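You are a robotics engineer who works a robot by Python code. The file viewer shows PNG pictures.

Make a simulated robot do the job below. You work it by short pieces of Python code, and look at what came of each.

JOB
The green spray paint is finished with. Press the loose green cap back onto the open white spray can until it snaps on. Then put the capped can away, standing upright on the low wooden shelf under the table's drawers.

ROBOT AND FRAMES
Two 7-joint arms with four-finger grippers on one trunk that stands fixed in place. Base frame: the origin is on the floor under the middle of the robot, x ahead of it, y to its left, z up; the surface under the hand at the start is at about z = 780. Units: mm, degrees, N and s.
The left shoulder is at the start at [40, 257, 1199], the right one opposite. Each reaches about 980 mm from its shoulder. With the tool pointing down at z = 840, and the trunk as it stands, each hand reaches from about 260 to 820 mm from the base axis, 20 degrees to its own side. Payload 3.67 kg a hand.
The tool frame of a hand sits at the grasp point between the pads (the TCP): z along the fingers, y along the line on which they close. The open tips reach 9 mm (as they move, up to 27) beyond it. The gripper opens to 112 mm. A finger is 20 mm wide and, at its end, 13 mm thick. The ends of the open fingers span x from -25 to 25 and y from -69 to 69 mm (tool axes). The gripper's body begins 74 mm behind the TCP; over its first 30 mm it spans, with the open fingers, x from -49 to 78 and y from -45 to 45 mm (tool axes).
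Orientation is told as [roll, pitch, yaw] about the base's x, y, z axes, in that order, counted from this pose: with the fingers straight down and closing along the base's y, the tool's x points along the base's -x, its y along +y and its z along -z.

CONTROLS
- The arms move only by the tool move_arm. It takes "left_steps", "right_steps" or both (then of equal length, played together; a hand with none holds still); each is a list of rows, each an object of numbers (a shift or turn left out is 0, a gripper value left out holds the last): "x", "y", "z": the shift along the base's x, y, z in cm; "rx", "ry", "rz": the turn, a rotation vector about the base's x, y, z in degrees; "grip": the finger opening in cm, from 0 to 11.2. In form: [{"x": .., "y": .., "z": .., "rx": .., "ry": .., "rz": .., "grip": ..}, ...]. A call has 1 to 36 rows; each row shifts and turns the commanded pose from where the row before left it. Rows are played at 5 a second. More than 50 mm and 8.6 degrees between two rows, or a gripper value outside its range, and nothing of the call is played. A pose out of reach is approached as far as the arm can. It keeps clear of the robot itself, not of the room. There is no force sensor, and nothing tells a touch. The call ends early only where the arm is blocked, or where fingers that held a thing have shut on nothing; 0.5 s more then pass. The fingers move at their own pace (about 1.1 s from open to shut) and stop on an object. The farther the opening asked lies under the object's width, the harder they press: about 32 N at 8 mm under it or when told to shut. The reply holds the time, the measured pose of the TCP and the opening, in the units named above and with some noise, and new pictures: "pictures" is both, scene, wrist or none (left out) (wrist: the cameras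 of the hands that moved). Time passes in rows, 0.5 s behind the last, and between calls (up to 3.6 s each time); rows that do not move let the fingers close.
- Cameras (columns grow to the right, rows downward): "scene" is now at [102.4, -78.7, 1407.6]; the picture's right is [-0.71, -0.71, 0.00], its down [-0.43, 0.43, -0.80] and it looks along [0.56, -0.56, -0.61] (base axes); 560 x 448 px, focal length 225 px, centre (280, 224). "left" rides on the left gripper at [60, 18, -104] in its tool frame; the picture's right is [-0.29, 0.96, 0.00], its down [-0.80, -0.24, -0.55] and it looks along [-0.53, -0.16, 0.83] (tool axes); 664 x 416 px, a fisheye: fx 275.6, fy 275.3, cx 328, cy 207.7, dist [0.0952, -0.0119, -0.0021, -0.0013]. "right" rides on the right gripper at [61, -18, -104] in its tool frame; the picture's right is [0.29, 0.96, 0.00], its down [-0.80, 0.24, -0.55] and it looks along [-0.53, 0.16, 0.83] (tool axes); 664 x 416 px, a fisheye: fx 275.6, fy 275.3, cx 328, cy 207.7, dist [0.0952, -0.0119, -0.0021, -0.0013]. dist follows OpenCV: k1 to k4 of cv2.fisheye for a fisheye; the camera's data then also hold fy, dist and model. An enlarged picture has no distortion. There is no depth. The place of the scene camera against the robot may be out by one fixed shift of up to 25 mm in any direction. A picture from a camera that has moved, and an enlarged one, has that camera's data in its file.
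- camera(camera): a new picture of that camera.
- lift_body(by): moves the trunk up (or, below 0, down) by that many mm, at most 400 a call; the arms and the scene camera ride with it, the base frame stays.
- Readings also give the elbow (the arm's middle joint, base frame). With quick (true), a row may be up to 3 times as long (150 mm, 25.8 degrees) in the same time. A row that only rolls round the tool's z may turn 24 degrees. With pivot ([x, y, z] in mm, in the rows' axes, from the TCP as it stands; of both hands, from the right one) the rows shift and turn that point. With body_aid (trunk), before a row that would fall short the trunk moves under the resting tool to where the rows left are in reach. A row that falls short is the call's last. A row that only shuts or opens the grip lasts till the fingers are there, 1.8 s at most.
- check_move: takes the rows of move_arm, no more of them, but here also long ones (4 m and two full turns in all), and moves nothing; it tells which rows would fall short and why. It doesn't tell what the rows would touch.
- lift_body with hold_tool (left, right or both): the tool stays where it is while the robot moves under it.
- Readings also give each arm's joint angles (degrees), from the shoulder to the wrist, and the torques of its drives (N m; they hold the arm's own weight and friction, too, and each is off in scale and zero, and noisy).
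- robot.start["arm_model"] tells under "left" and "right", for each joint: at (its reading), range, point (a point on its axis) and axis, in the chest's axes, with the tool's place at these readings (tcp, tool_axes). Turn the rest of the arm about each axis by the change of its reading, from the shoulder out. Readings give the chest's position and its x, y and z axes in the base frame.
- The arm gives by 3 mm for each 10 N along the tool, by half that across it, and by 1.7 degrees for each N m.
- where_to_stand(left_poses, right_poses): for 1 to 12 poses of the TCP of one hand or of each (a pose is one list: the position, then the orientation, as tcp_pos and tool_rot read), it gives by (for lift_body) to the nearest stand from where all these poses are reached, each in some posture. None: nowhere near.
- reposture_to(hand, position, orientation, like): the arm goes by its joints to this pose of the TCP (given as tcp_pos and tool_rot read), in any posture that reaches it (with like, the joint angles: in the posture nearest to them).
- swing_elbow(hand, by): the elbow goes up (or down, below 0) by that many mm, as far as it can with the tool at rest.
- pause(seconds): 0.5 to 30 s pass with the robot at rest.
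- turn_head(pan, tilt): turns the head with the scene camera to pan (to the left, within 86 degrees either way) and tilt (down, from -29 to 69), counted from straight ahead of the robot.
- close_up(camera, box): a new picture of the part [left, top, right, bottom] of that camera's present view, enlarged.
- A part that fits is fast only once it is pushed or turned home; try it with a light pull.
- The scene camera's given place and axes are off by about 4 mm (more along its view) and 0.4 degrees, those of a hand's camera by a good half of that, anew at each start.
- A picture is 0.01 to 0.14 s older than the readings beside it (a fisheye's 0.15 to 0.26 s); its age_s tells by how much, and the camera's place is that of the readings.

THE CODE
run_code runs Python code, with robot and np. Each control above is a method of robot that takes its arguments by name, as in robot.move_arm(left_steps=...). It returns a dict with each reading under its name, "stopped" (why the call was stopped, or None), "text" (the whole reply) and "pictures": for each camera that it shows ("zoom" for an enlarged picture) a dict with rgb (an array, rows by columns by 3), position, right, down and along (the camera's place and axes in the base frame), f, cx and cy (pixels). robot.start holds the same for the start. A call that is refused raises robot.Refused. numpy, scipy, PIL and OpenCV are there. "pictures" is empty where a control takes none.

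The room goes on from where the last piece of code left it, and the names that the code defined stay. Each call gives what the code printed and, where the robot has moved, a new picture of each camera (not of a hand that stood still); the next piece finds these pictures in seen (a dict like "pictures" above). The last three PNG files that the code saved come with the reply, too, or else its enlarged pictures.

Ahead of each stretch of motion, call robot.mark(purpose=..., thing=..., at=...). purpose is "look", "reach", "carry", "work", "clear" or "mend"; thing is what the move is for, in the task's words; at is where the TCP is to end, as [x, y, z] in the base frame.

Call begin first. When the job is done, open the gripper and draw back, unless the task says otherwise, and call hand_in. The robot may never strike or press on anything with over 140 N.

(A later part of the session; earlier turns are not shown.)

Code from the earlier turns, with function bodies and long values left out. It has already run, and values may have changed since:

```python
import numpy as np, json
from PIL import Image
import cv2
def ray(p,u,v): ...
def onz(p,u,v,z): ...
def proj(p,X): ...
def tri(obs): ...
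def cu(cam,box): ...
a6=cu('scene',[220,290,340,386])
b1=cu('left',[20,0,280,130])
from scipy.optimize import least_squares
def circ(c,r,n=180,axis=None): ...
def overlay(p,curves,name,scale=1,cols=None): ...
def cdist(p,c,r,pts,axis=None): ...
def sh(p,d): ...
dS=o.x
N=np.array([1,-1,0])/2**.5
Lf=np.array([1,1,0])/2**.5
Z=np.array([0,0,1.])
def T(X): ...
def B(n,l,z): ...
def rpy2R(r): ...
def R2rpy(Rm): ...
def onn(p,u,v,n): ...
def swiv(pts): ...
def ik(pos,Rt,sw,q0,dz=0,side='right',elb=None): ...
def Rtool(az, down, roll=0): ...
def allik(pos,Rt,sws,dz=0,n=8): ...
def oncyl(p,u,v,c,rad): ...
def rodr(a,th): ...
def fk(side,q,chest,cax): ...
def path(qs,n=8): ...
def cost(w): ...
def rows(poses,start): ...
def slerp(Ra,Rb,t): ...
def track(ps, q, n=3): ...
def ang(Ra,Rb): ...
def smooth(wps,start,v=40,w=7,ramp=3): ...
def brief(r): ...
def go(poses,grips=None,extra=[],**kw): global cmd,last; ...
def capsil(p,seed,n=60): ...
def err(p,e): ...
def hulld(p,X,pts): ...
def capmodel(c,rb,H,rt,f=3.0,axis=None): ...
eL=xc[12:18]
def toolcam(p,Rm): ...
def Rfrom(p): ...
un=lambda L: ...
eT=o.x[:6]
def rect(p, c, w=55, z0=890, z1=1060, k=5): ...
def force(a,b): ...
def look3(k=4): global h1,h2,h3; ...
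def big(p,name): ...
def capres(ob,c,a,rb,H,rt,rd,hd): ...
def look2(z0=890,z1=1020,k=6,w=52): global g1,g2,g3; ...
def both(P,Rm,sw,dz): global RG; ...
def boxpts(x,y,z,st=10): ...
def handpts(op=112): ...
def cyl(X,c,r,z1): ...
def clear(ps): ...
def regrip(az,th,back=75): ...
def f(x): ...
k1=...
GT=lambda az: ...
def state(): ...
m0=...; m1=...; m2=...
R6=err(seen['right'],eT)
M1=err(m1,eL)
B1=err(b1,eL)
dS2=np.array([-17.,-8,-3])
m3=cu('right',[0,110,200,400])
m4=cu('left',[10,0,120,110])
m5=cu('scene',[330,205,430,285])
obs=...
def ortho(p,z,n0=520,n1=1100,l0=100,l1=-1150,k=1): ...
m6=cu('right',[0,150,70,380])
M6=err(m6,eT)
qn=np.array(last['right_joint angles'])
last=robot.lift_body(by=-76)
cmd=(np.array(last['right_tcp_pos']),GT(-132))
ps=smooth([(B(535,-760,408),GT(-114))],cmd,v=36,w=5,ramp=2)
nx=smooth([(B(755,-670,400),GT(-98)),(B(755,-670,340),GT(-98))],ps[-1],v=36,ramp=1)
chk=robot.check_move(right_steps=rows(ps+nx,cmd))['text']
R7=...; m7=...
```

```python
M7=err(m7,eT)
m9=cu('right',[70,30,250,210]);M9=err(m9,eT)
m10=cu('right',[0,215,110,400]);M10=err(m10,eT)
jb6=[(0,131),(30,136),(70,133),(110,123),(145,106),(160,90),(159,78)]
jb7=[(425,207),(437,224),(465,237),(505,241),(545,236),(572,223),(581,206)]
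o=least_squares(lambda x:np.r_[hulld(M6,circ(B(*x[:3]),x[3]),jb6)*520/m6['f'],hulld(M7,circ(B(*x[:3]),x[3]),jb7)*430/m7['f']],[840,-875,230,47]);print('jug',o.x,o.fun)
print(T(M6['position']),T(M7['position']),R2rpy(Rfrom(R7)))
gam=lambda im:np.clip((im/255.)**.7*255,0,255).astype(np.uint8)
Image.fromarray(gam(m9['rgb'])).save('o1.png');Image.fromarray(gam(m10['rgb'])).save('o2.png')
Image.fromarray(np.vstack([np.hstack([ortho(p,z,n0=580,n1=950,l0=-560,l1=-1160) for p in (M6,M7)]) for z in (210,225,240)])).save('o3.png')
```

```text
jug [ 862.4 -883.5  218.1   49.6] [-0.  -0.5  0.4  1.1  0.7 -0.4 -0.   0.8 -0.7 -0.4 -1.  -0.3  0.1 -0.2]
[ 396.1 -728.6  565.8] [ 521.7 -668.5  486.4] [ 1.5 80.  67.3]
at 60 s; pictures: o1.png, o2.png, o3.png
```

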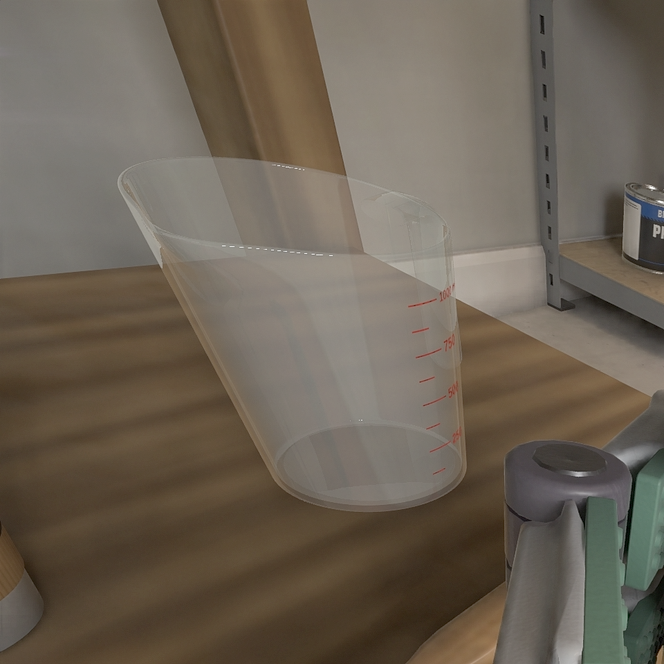

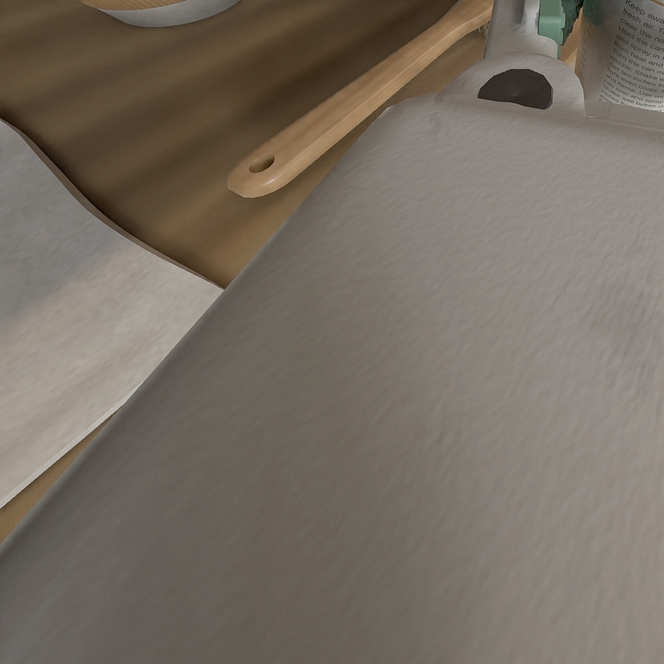

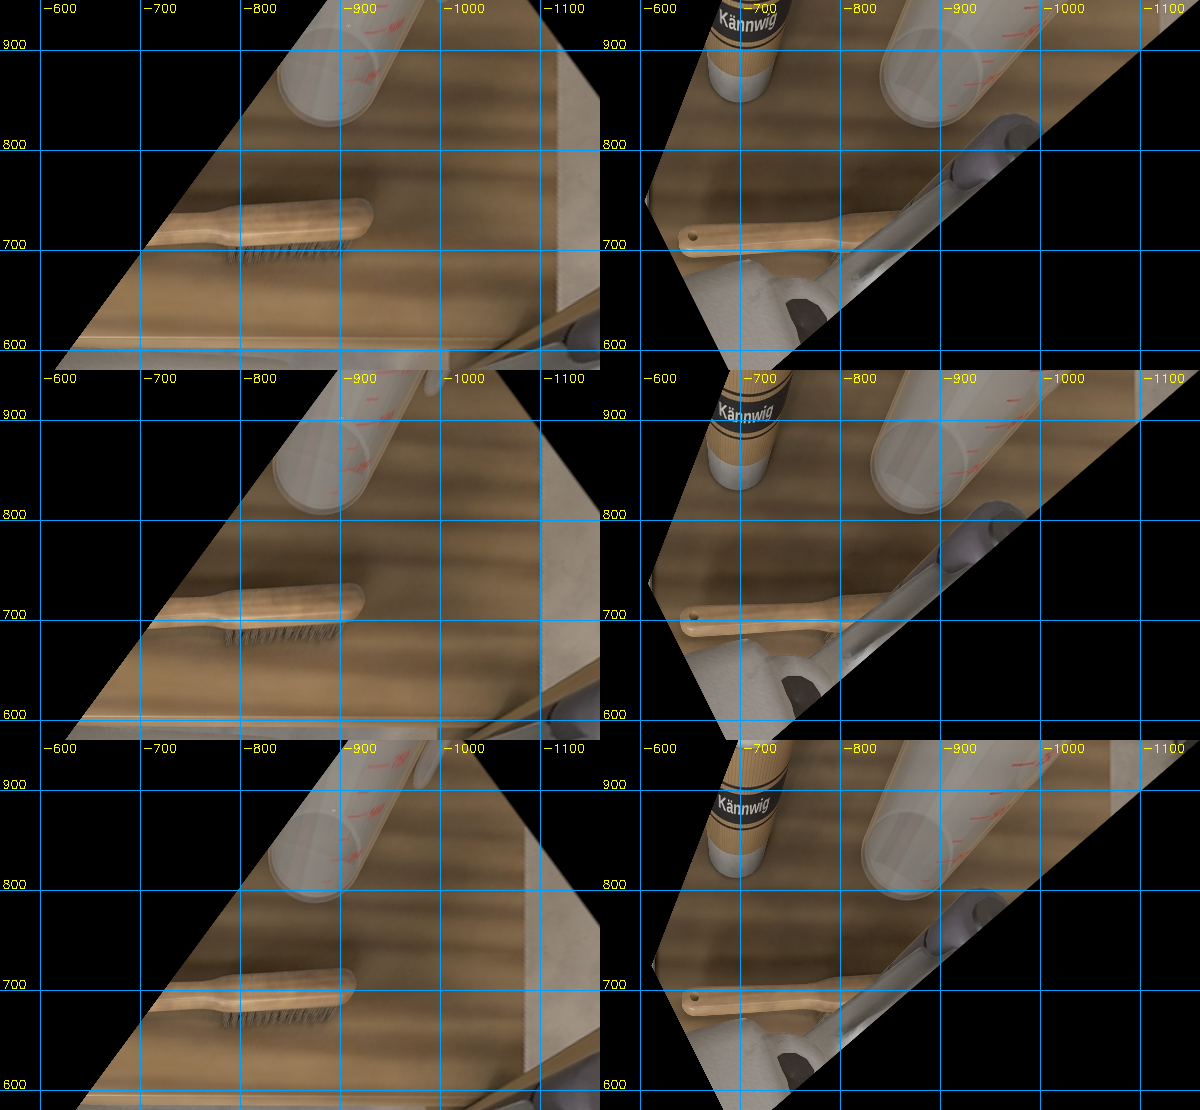

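```python
cb7=[(22,352),(50,369),(100,380),(160,372),(210,355),(238,332),(243,312)]
ct7=[(0,68),(50,74),(100,87),(130,105),(138,122),(120,146),(70,166),(0,181)]
o=least_squares(lambda x:np.r_[hulld(M7,circ(B(x[0],x[1],218),x[2]),cb7),hulld(M7,circ(B(x[0],x[1],x[3]),x[4]),ct7)],[870,-700,31,330,45]);print('cup',o.x,np.abs(o.fun).max());cup=o.x
def clear2(ps,op):
    H_=handpts(op);o=[]
    for p,Rm in ps:
        X=H_@Rm.T+p;X=np.vstack([X,X+Rm[:,2]*10]);o.append([cyl(X,B(cup[0],cup[1],0),cup[4],cup[3]),cyl(X,B(862,-883,0),72,380),X[:,2].min()-238,600-X[:,2].max()])
    return np.min(o,0)
SP=(754,-660)
for az in (-88,-93,-98):
    ps=smooth([(B(SP[0]-25,SP[1]-10,385),GT(az-2)),(B(*SP,352),GT(az))],cmd,v=32,w=4,ramp=2)
    nx=[(B(*SP,z),GT(az)) for z in (340,330,322,316,310)]
    print(az,len(ps),clear2(ps+nx[:3],66),clear2(nx[:3],95),robot.check_move(right_steps=rows(ps+nx,cmd))['text'][:170])
```

```text
cup [ 872.7 -698.1   33.2  325.8   47.2] 6.552649219139369
-88 11 [ 42.  136.3  46.2  50.1] [ 42.1 134.2  46.2 118.1] every row is in reach
-93 11 [ 37.5 140.6  46.2  50.1] [ 37.1 140.   46.2 118.1] every row is in reach
-98 11 [ 33.4 145.1  46.2  50.1] [ 31.4 145.1  46.2 118.1] every row is in reach
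at 60 s; pictures: scene
```

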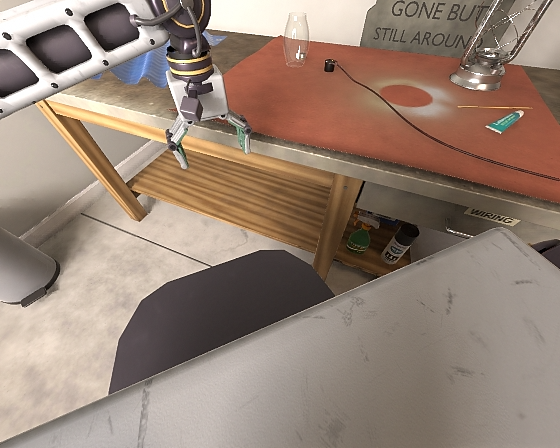

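```python
AZ=-95
ps=smooth([(B(SP[0]-25,SP[1]-10,385),GT(AZ-2)),(B(*SP,352),GT(AZ))],cmd,v=32,w=4,ramp=2)
robot.mark(purpose="carry",thing="capped spray can",at=B(*SP,322).tolist())
go(ps);state();free=last
n1=cu('right',[20,60,240,300]);N1=err(n1,eT);n2=cu('right',[400,120,640,400]);N2=err(n2,eT);n3=cu('left',[5,20,65,80])
R8=robot.camera(camera='right')['pictures']['right']
Image.fromarray(np.hstack([gam(n1['rgb']),gam(n2['rgb'])])).save('o1.png');Image.fromarray(gam(n3['rgb'])).save('o2.png')
Image.fromarray(np.vstack([np.hstack([ortho(p,z,n0=580,n1=950,l0=-560,l1=-1160) for p in (err(R8,eT),M7)]) for z in (208,218,228)])).save('o3.png')
```

```text
stopped None t 63.5 pos [67.7, -1001.4, 350.6] rot [0.1, 79.9, 84.9] open 65.2
 q [-7.6, 26.1, 66.9, 43.5, 74.3, 22.9, 130.1] tq [1.67, 24.01, 3.68, 11.95, -0.91, 1.57, 0.0] elbow [12.4, -437.2, 583.6] chest [3.4, -2.7, 884.1]
 cmd [  66.5 -999.8  352. ]
 sw 23 TCP [ 756.  -660.2  350.6] E [ 317.9 -300.4  583.6] W [ 614.1 -492.9  392.7] left [400.9 312.6 800.4]
at 64 s; pictures: scene, right, o1.png, o2.png, o3.png
```

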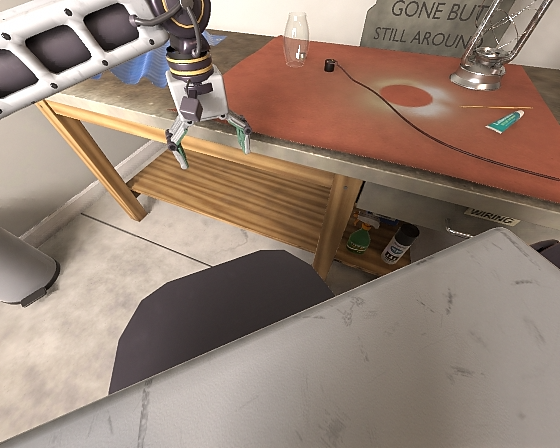

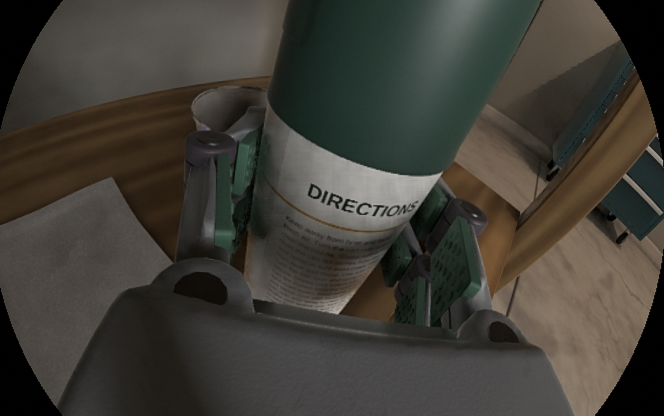

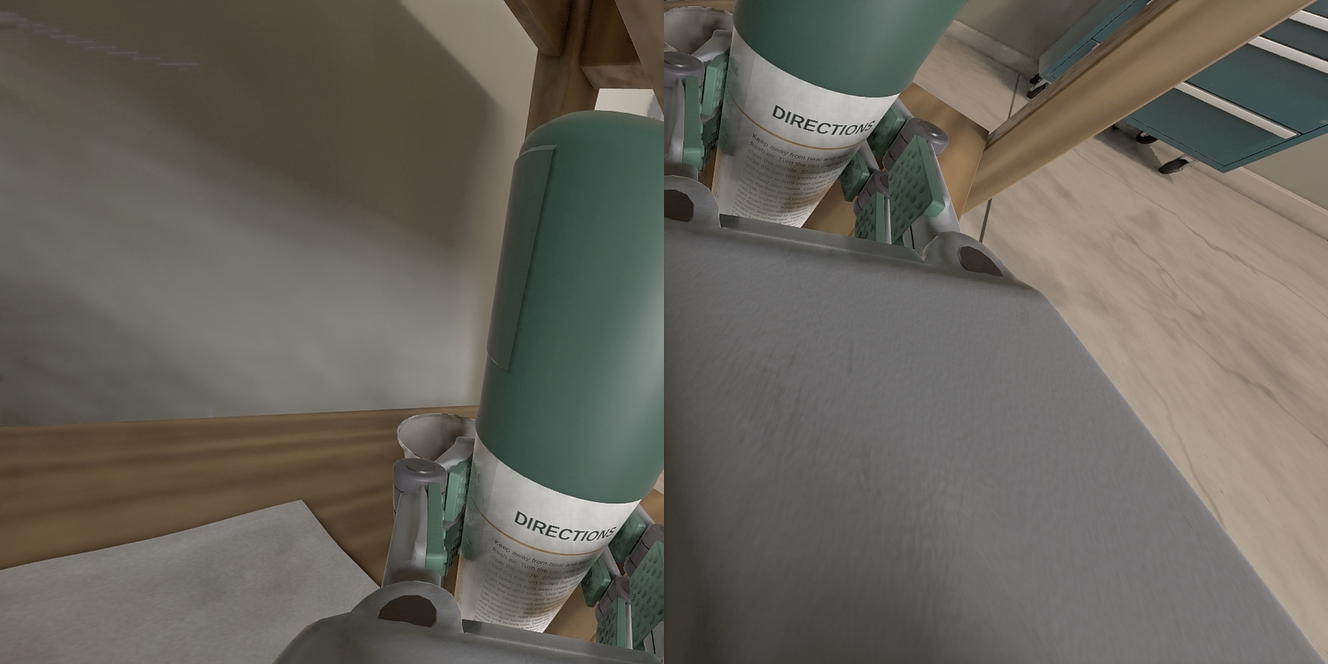

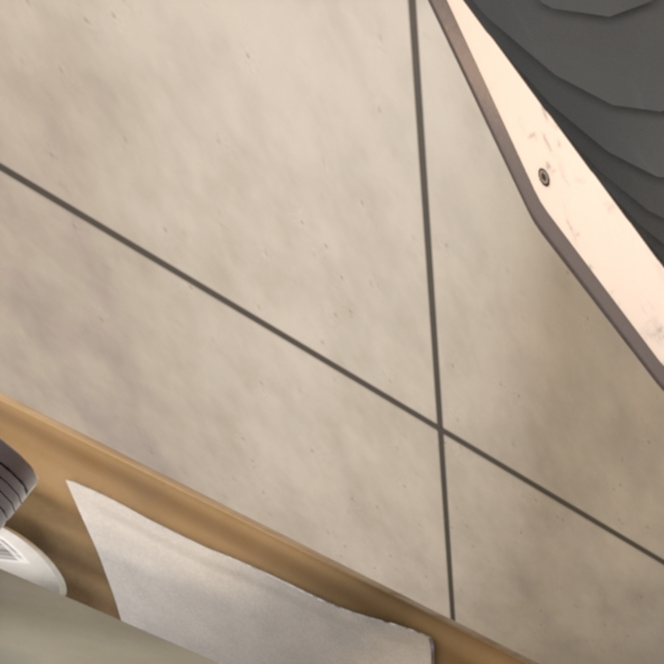

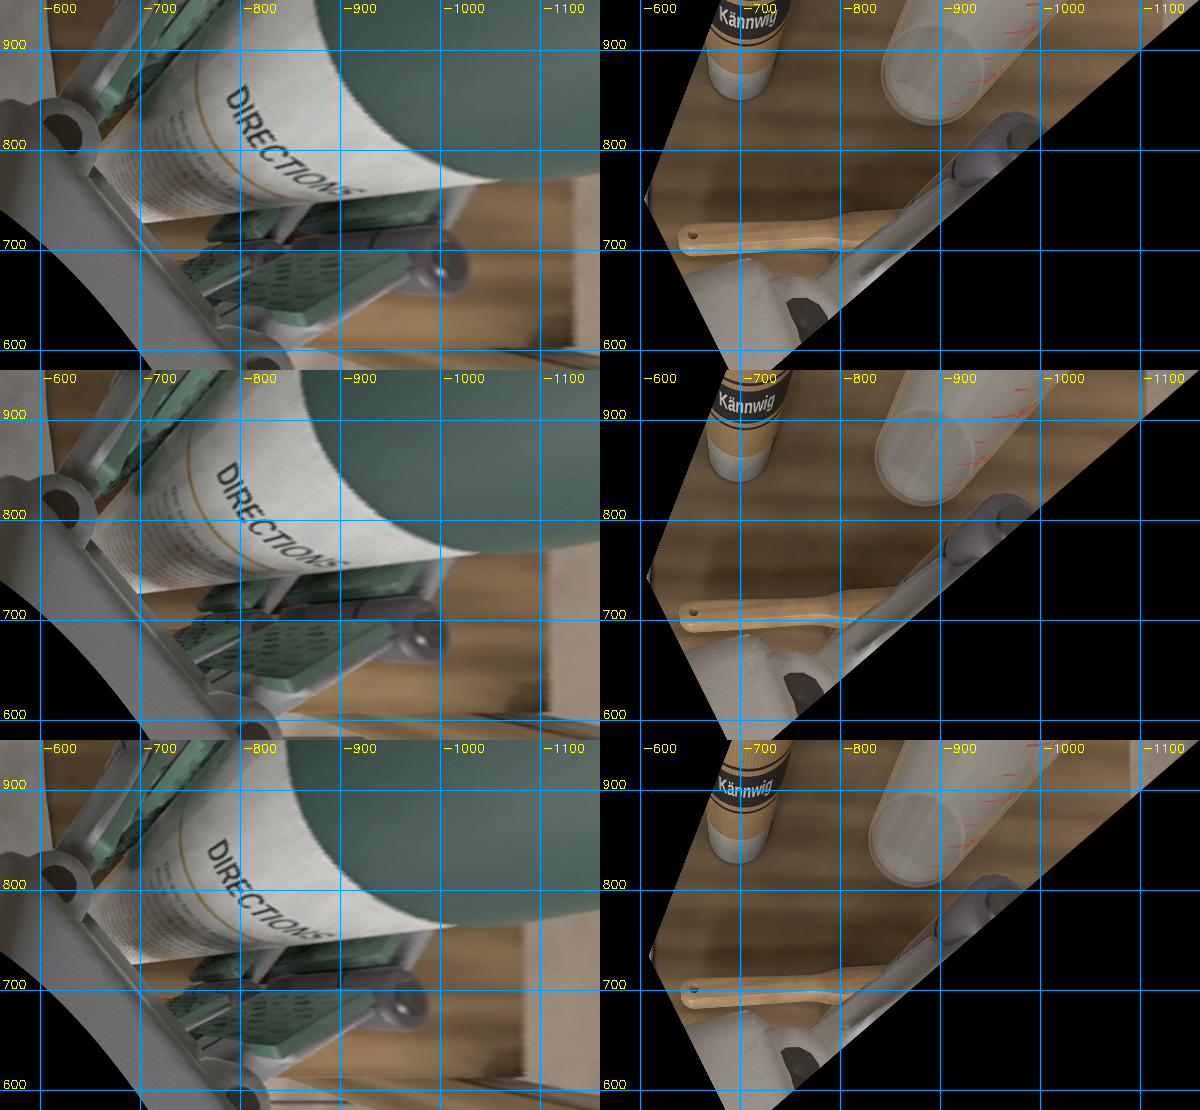

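```python
robot.mark(purpose="carry",thing="capped spray can",at=B(*SP,323).tolist())
go([(B(*SP,z),GT(AZ)) for z in (347,340,334,329,326,324,322)]);state();print('force',force(last,free))
n4=cu('right',[170,50,500,380]);print(n4['position'],R8['position'])
Image.fromarray(np.hstack([gam(k1['rgb']),gam(n4['rgb'])])).save('o1.png')
```

```text
stopped None t 65.3 pos [67.7, -1002.4, 322.5] rot [0.3, 79.6, 85.0] open 65.2
 q [-6.6, 32.3, 58.4, 30.0, 69.2, 28.2, 144.4] tq [1.14, 20.96, 2.2, 7.66, -0.66, 1.29, 0.26] elbow [23.8, -468.6, 600.8] chest [3.4, -1.9, 884.1]
 cmd [  66.5 -999.8  322. ]
 sw 32 TCP [ 756.7 -660.9  322.5] E [ 348.2 -314.5  600.8] W [ 615.8 -493.3  365.7] left [400.4 312.9 800.3]
force [-0.6 -5.7 -9.1]
[  94.2 -912.3  401.7] [  94.2 -912.3  428.5]
at 65 s; pictures: scene, right, o1.png
```

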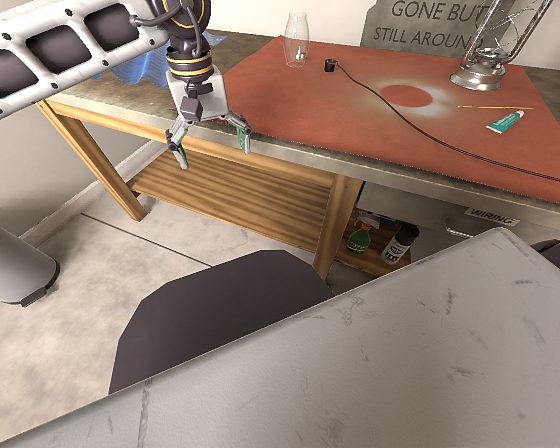

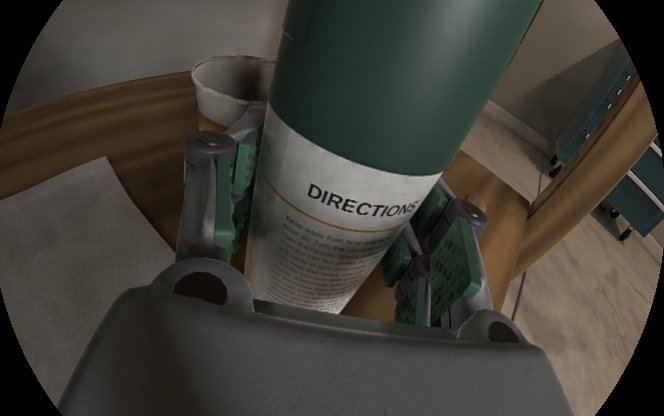

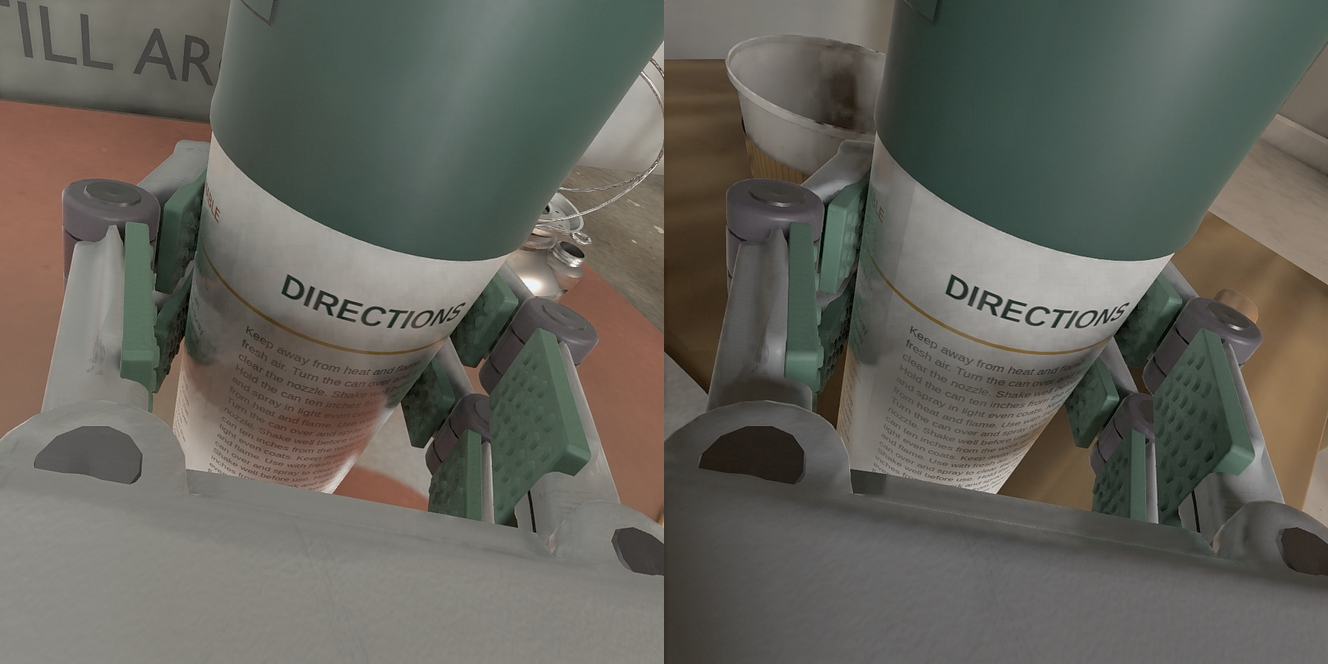

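```python
robot.mark(purpose="clear",thing="capped spray can",at=B(*SP,323).tolist())
last=robot.move_arm(right_steps=[dict(grip=9.8)]);brief(last)
n5=cu('right',[170,50,500,380])
Image.fromarray(np.hstack([gam(n4['rgb']),gam(n5['rgb'])])).save('o1.png')
aa=GT(AZ)[:,2]
for end,az in [(B(560,-570,400),-100),(B(520,-600,410),-105),(B(470,-640,420),-110)]:
    ps=smooth([(cmd[0]-45*aa,GT(AZ)),(cmd[0]-95*aa,GT(AZ)),(end,GT(az))],cmd,v=32,w=4,ramp=2)
    H_=handpts(98);cl=[cyl(H_@Rm.T+p,B(756.5,-660.5,0),33.5,425) for p,Rm in ps]
    print(T(end),len(ps),np.round(cl),clear2(ps,98),robot.check_move(right_steps=rows(ps,cmd))['text'][:150])
```

```text
stopped None t 66.1 pos [68.4, -1002.4, 320.1] rot [0.9, 79.7, 85.6] open 97.7
 q [-6.5, 32.5, 58.0, 29.3, 68.9, 28.4, 145.0] tq [1.9, 21.21, 2.61, 8.66, -0.68, 1.45, 0.01] elbow [23.4, -469.7, 604.9] chest [3.4, -2.3, 884.1]
[ 560. -570.  400.] 10 [ 14.  17.  34.  58.  80.  98. 115. 129. 137. 142.] [ 45.2 152.5  48.   58.1] every row is in reach
[ 520. -600.  410.] 12 [ 14.  16.  31.  54.  75.  91. 106. 117. 128. 140. 149. 154.] [ 44.7 151.9  47.9  48.1] every row is in reach
[ 470. -640.  420.] 14 [ 14.  16.  32.  55.  75.  91. 105. 116. 127. 139. 154. 170. 181. 187.] [ 44.8 152.   47.9  38.1] every row is in reach
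at 66 s; pictures: scene, right, o1.png
```

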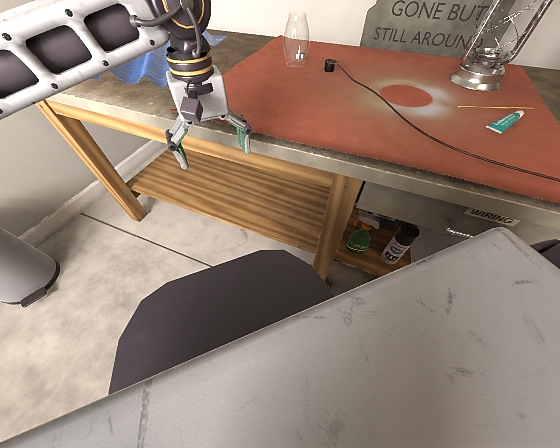

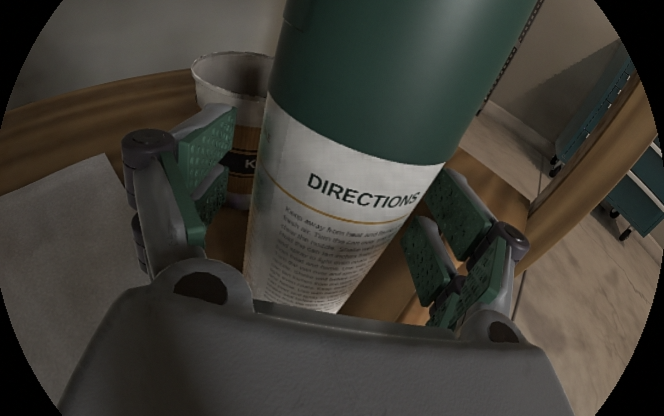

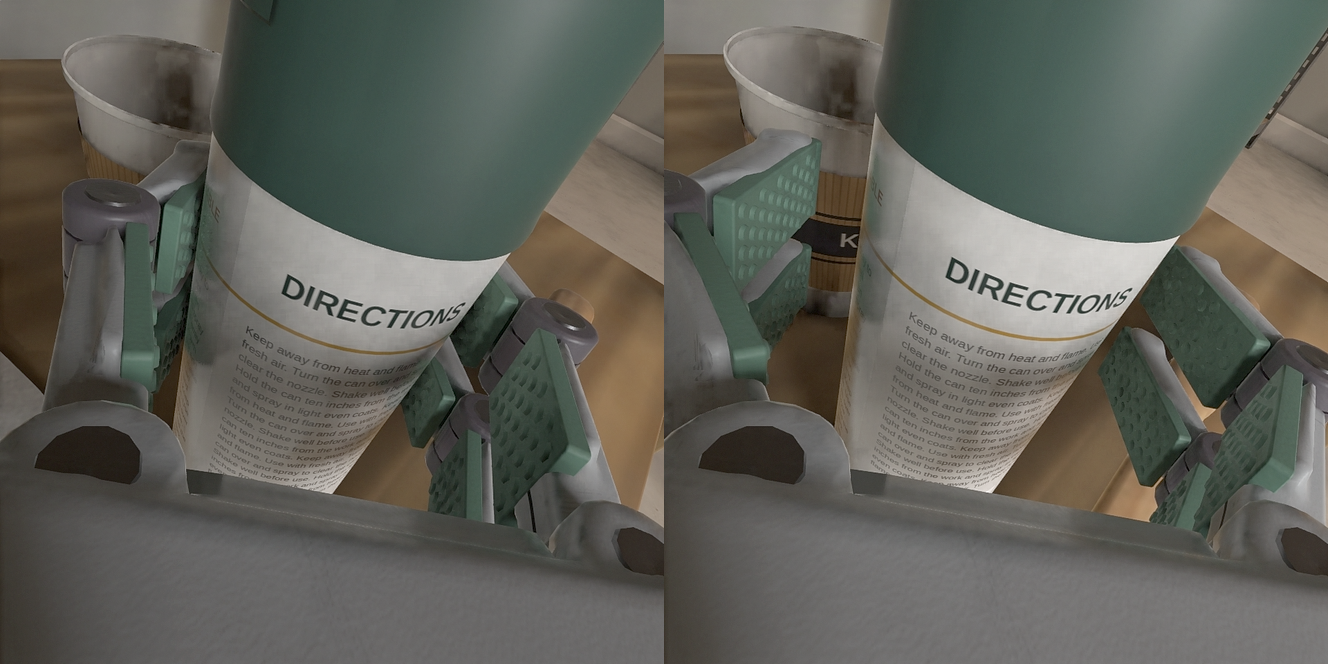

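```python
end=B(560,-610,375)
ps=smooth([(cmd[0]-45*aa,GT(AZ)),(cmd[0]-85*aa,GT(AZ)),(end,GT(-100))],cmd,v=32,w=4,ramp=2)
cl=[cyl(H_@Rm.T+p,B(756.5,-660.5,0),33.5,425) for p,Rm in ps]
chk=robot.check_move(right_steps=rows(ps,cmd))['text'];print(np.round(cl),clear2(ps,98),chk)
if 'every row' in chk and min(cl)>10:
    robot.mark(purpose="clear",thing="capped spray can",at=end.tolist())
    go(ps);state()
    Rz=err(robot.camera(camera='right')['pictures']['right'],eT)
    u,v=proj(Rz,B(756.5,-660.5,335))[0];print(u,v)
    p1=cu('right',[max(0,u-110),max(0,v-110),u+110,v+130]);p2=cu('scene',[280,0,560,224])
    Image.fromarray(gam(p1['rgb'])).save('o1.png')
    overlay(err(p1,eT),[circ(B(756.5,-660.5,z),33) for z in (221,368,418)],'o2.png');Image.fromarray(p2['rgb']).save('o3.png')
```

```text
[ 14.  16.  32.  54.  72.  85.  97. 106. 114. 118.] [ 44.8 152.1  47.9  83.1] every row is in reach
stopped None t 69.0 pos [-33.6, -828.8, 374.1] rot [1.2, 79.9, 81.2] open 97.7
 q [-11.4, -9.0, 82.4, 86.9, 89.4, 15.2, 104.0] tq [-2.78, 9.87, 2.38, 11.18, -0.73, 0.55, -0.01] elbow [-24.6, -234.5, 537.2] chest [1.7, -1.5, 883.8]
 cmd [ -35.4 -827.3  375. ]
 sw 17 TCP [ 562.3 -609.8  374.1] E [ 148.4 -183.2  537.2] W [ 434.  -432.9  416. ] left [400.6 312.6 800. ]
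194.09681735473438 88.32463674744334
at 69 s; pictures: scene, right, o1.png, o2.png, o3.png
```

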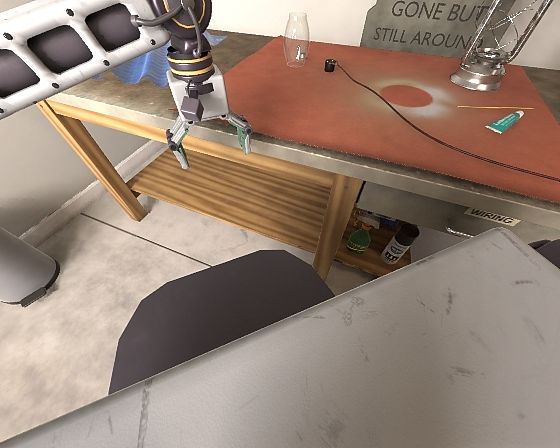

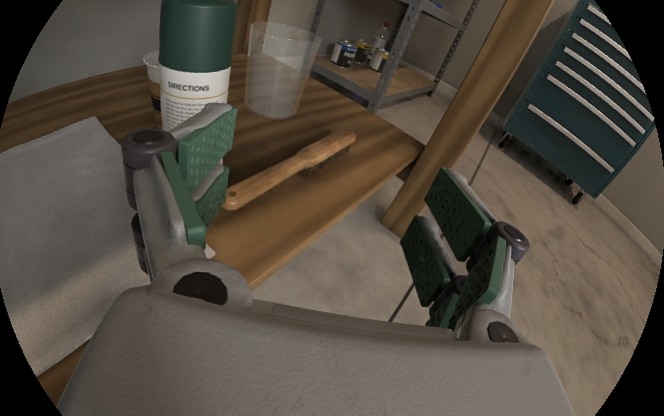

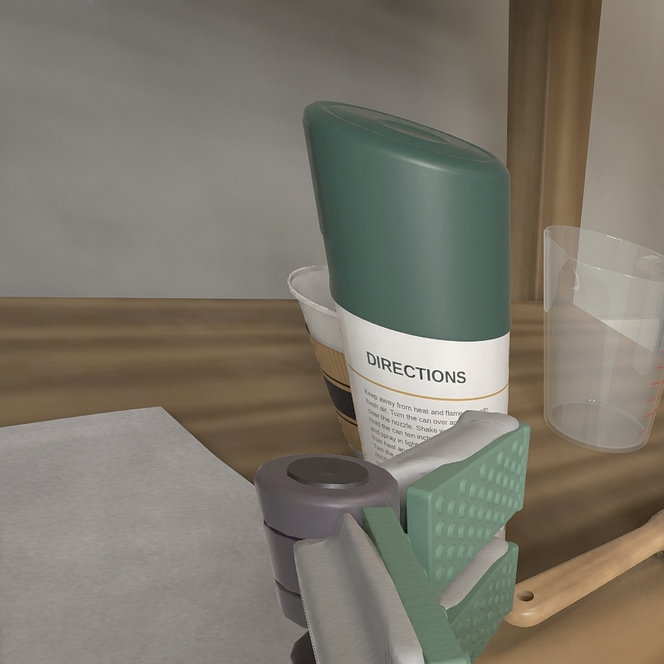

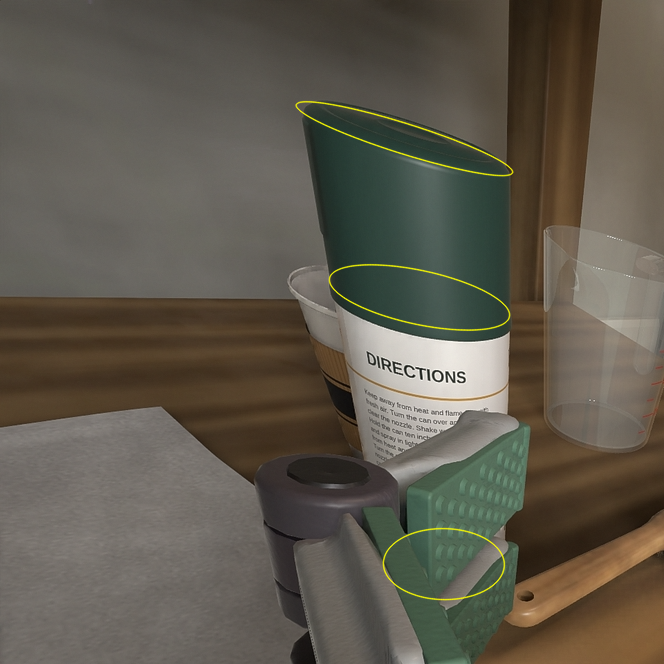

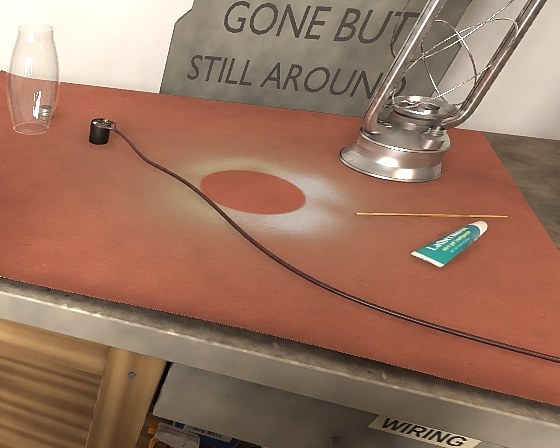

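```python
P1=err(p1,eT)
print('brush hole',T(onz(M7,263,581,235)),T(onz(P1,526,597,235)))
print('jug',hulld(P1,circ(B(860,-882,220),49.3),[(549,430),(575,446),(610,452),(640,447)]))
print('cup',hulld(P1,circ(B(cup[0],cup[1],cup[3]),cup[4]),[(288,280),(300,268),(300,298)]))
print('cap top',hulld(P1,capmodel(B(756.5,-660.5,365),33.4,52,31.3),[(304,118),(320,101),(400,112),(480,148),(510,180),(330,285),(510,330)]))
```

```text
brush hole [ 697.2 -654.2  235. ] [ 694.8 -670.3  235. ]
jug [2.7 3.3 1.6 1.3]
cup [-12.8  -4.1  -5.1]
cap top [ 1.7  9.7 13.8  7.5  3.5 -1.2  3.2]
at 69 s; pictures: none, as the robot has not moved
```

```python
X,e=tri([(M7,263,581),(err(m4,eL),77,431)]);print(T(X),e,'last view misses it by',np.linalg.norm(np.cross(X-P1['position'],ray(P1,526,597))))
X,e=tri([(M7,263,581),(P1,526,597)]);print(T(X),e)
print('head end',T(onz(M6,262,104,255)),T(onz(Rz,355,134,255)))
```

```text
[ 679.3 -656.   263.5] [np.float64(1.6), np.float64(1.6)] last view misses it by 5.746999802041507
[ 679.2 -655.7  257.7] [np.float64(1.8), np.float64(1.8)]
head end [ 689.1 -904.9  255. ] [ 683.5 -896.7  255. ]
at 69 s; pictures: none, as the robot has not moved
```

Request:
hand_in()

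```text
Handed in.
```

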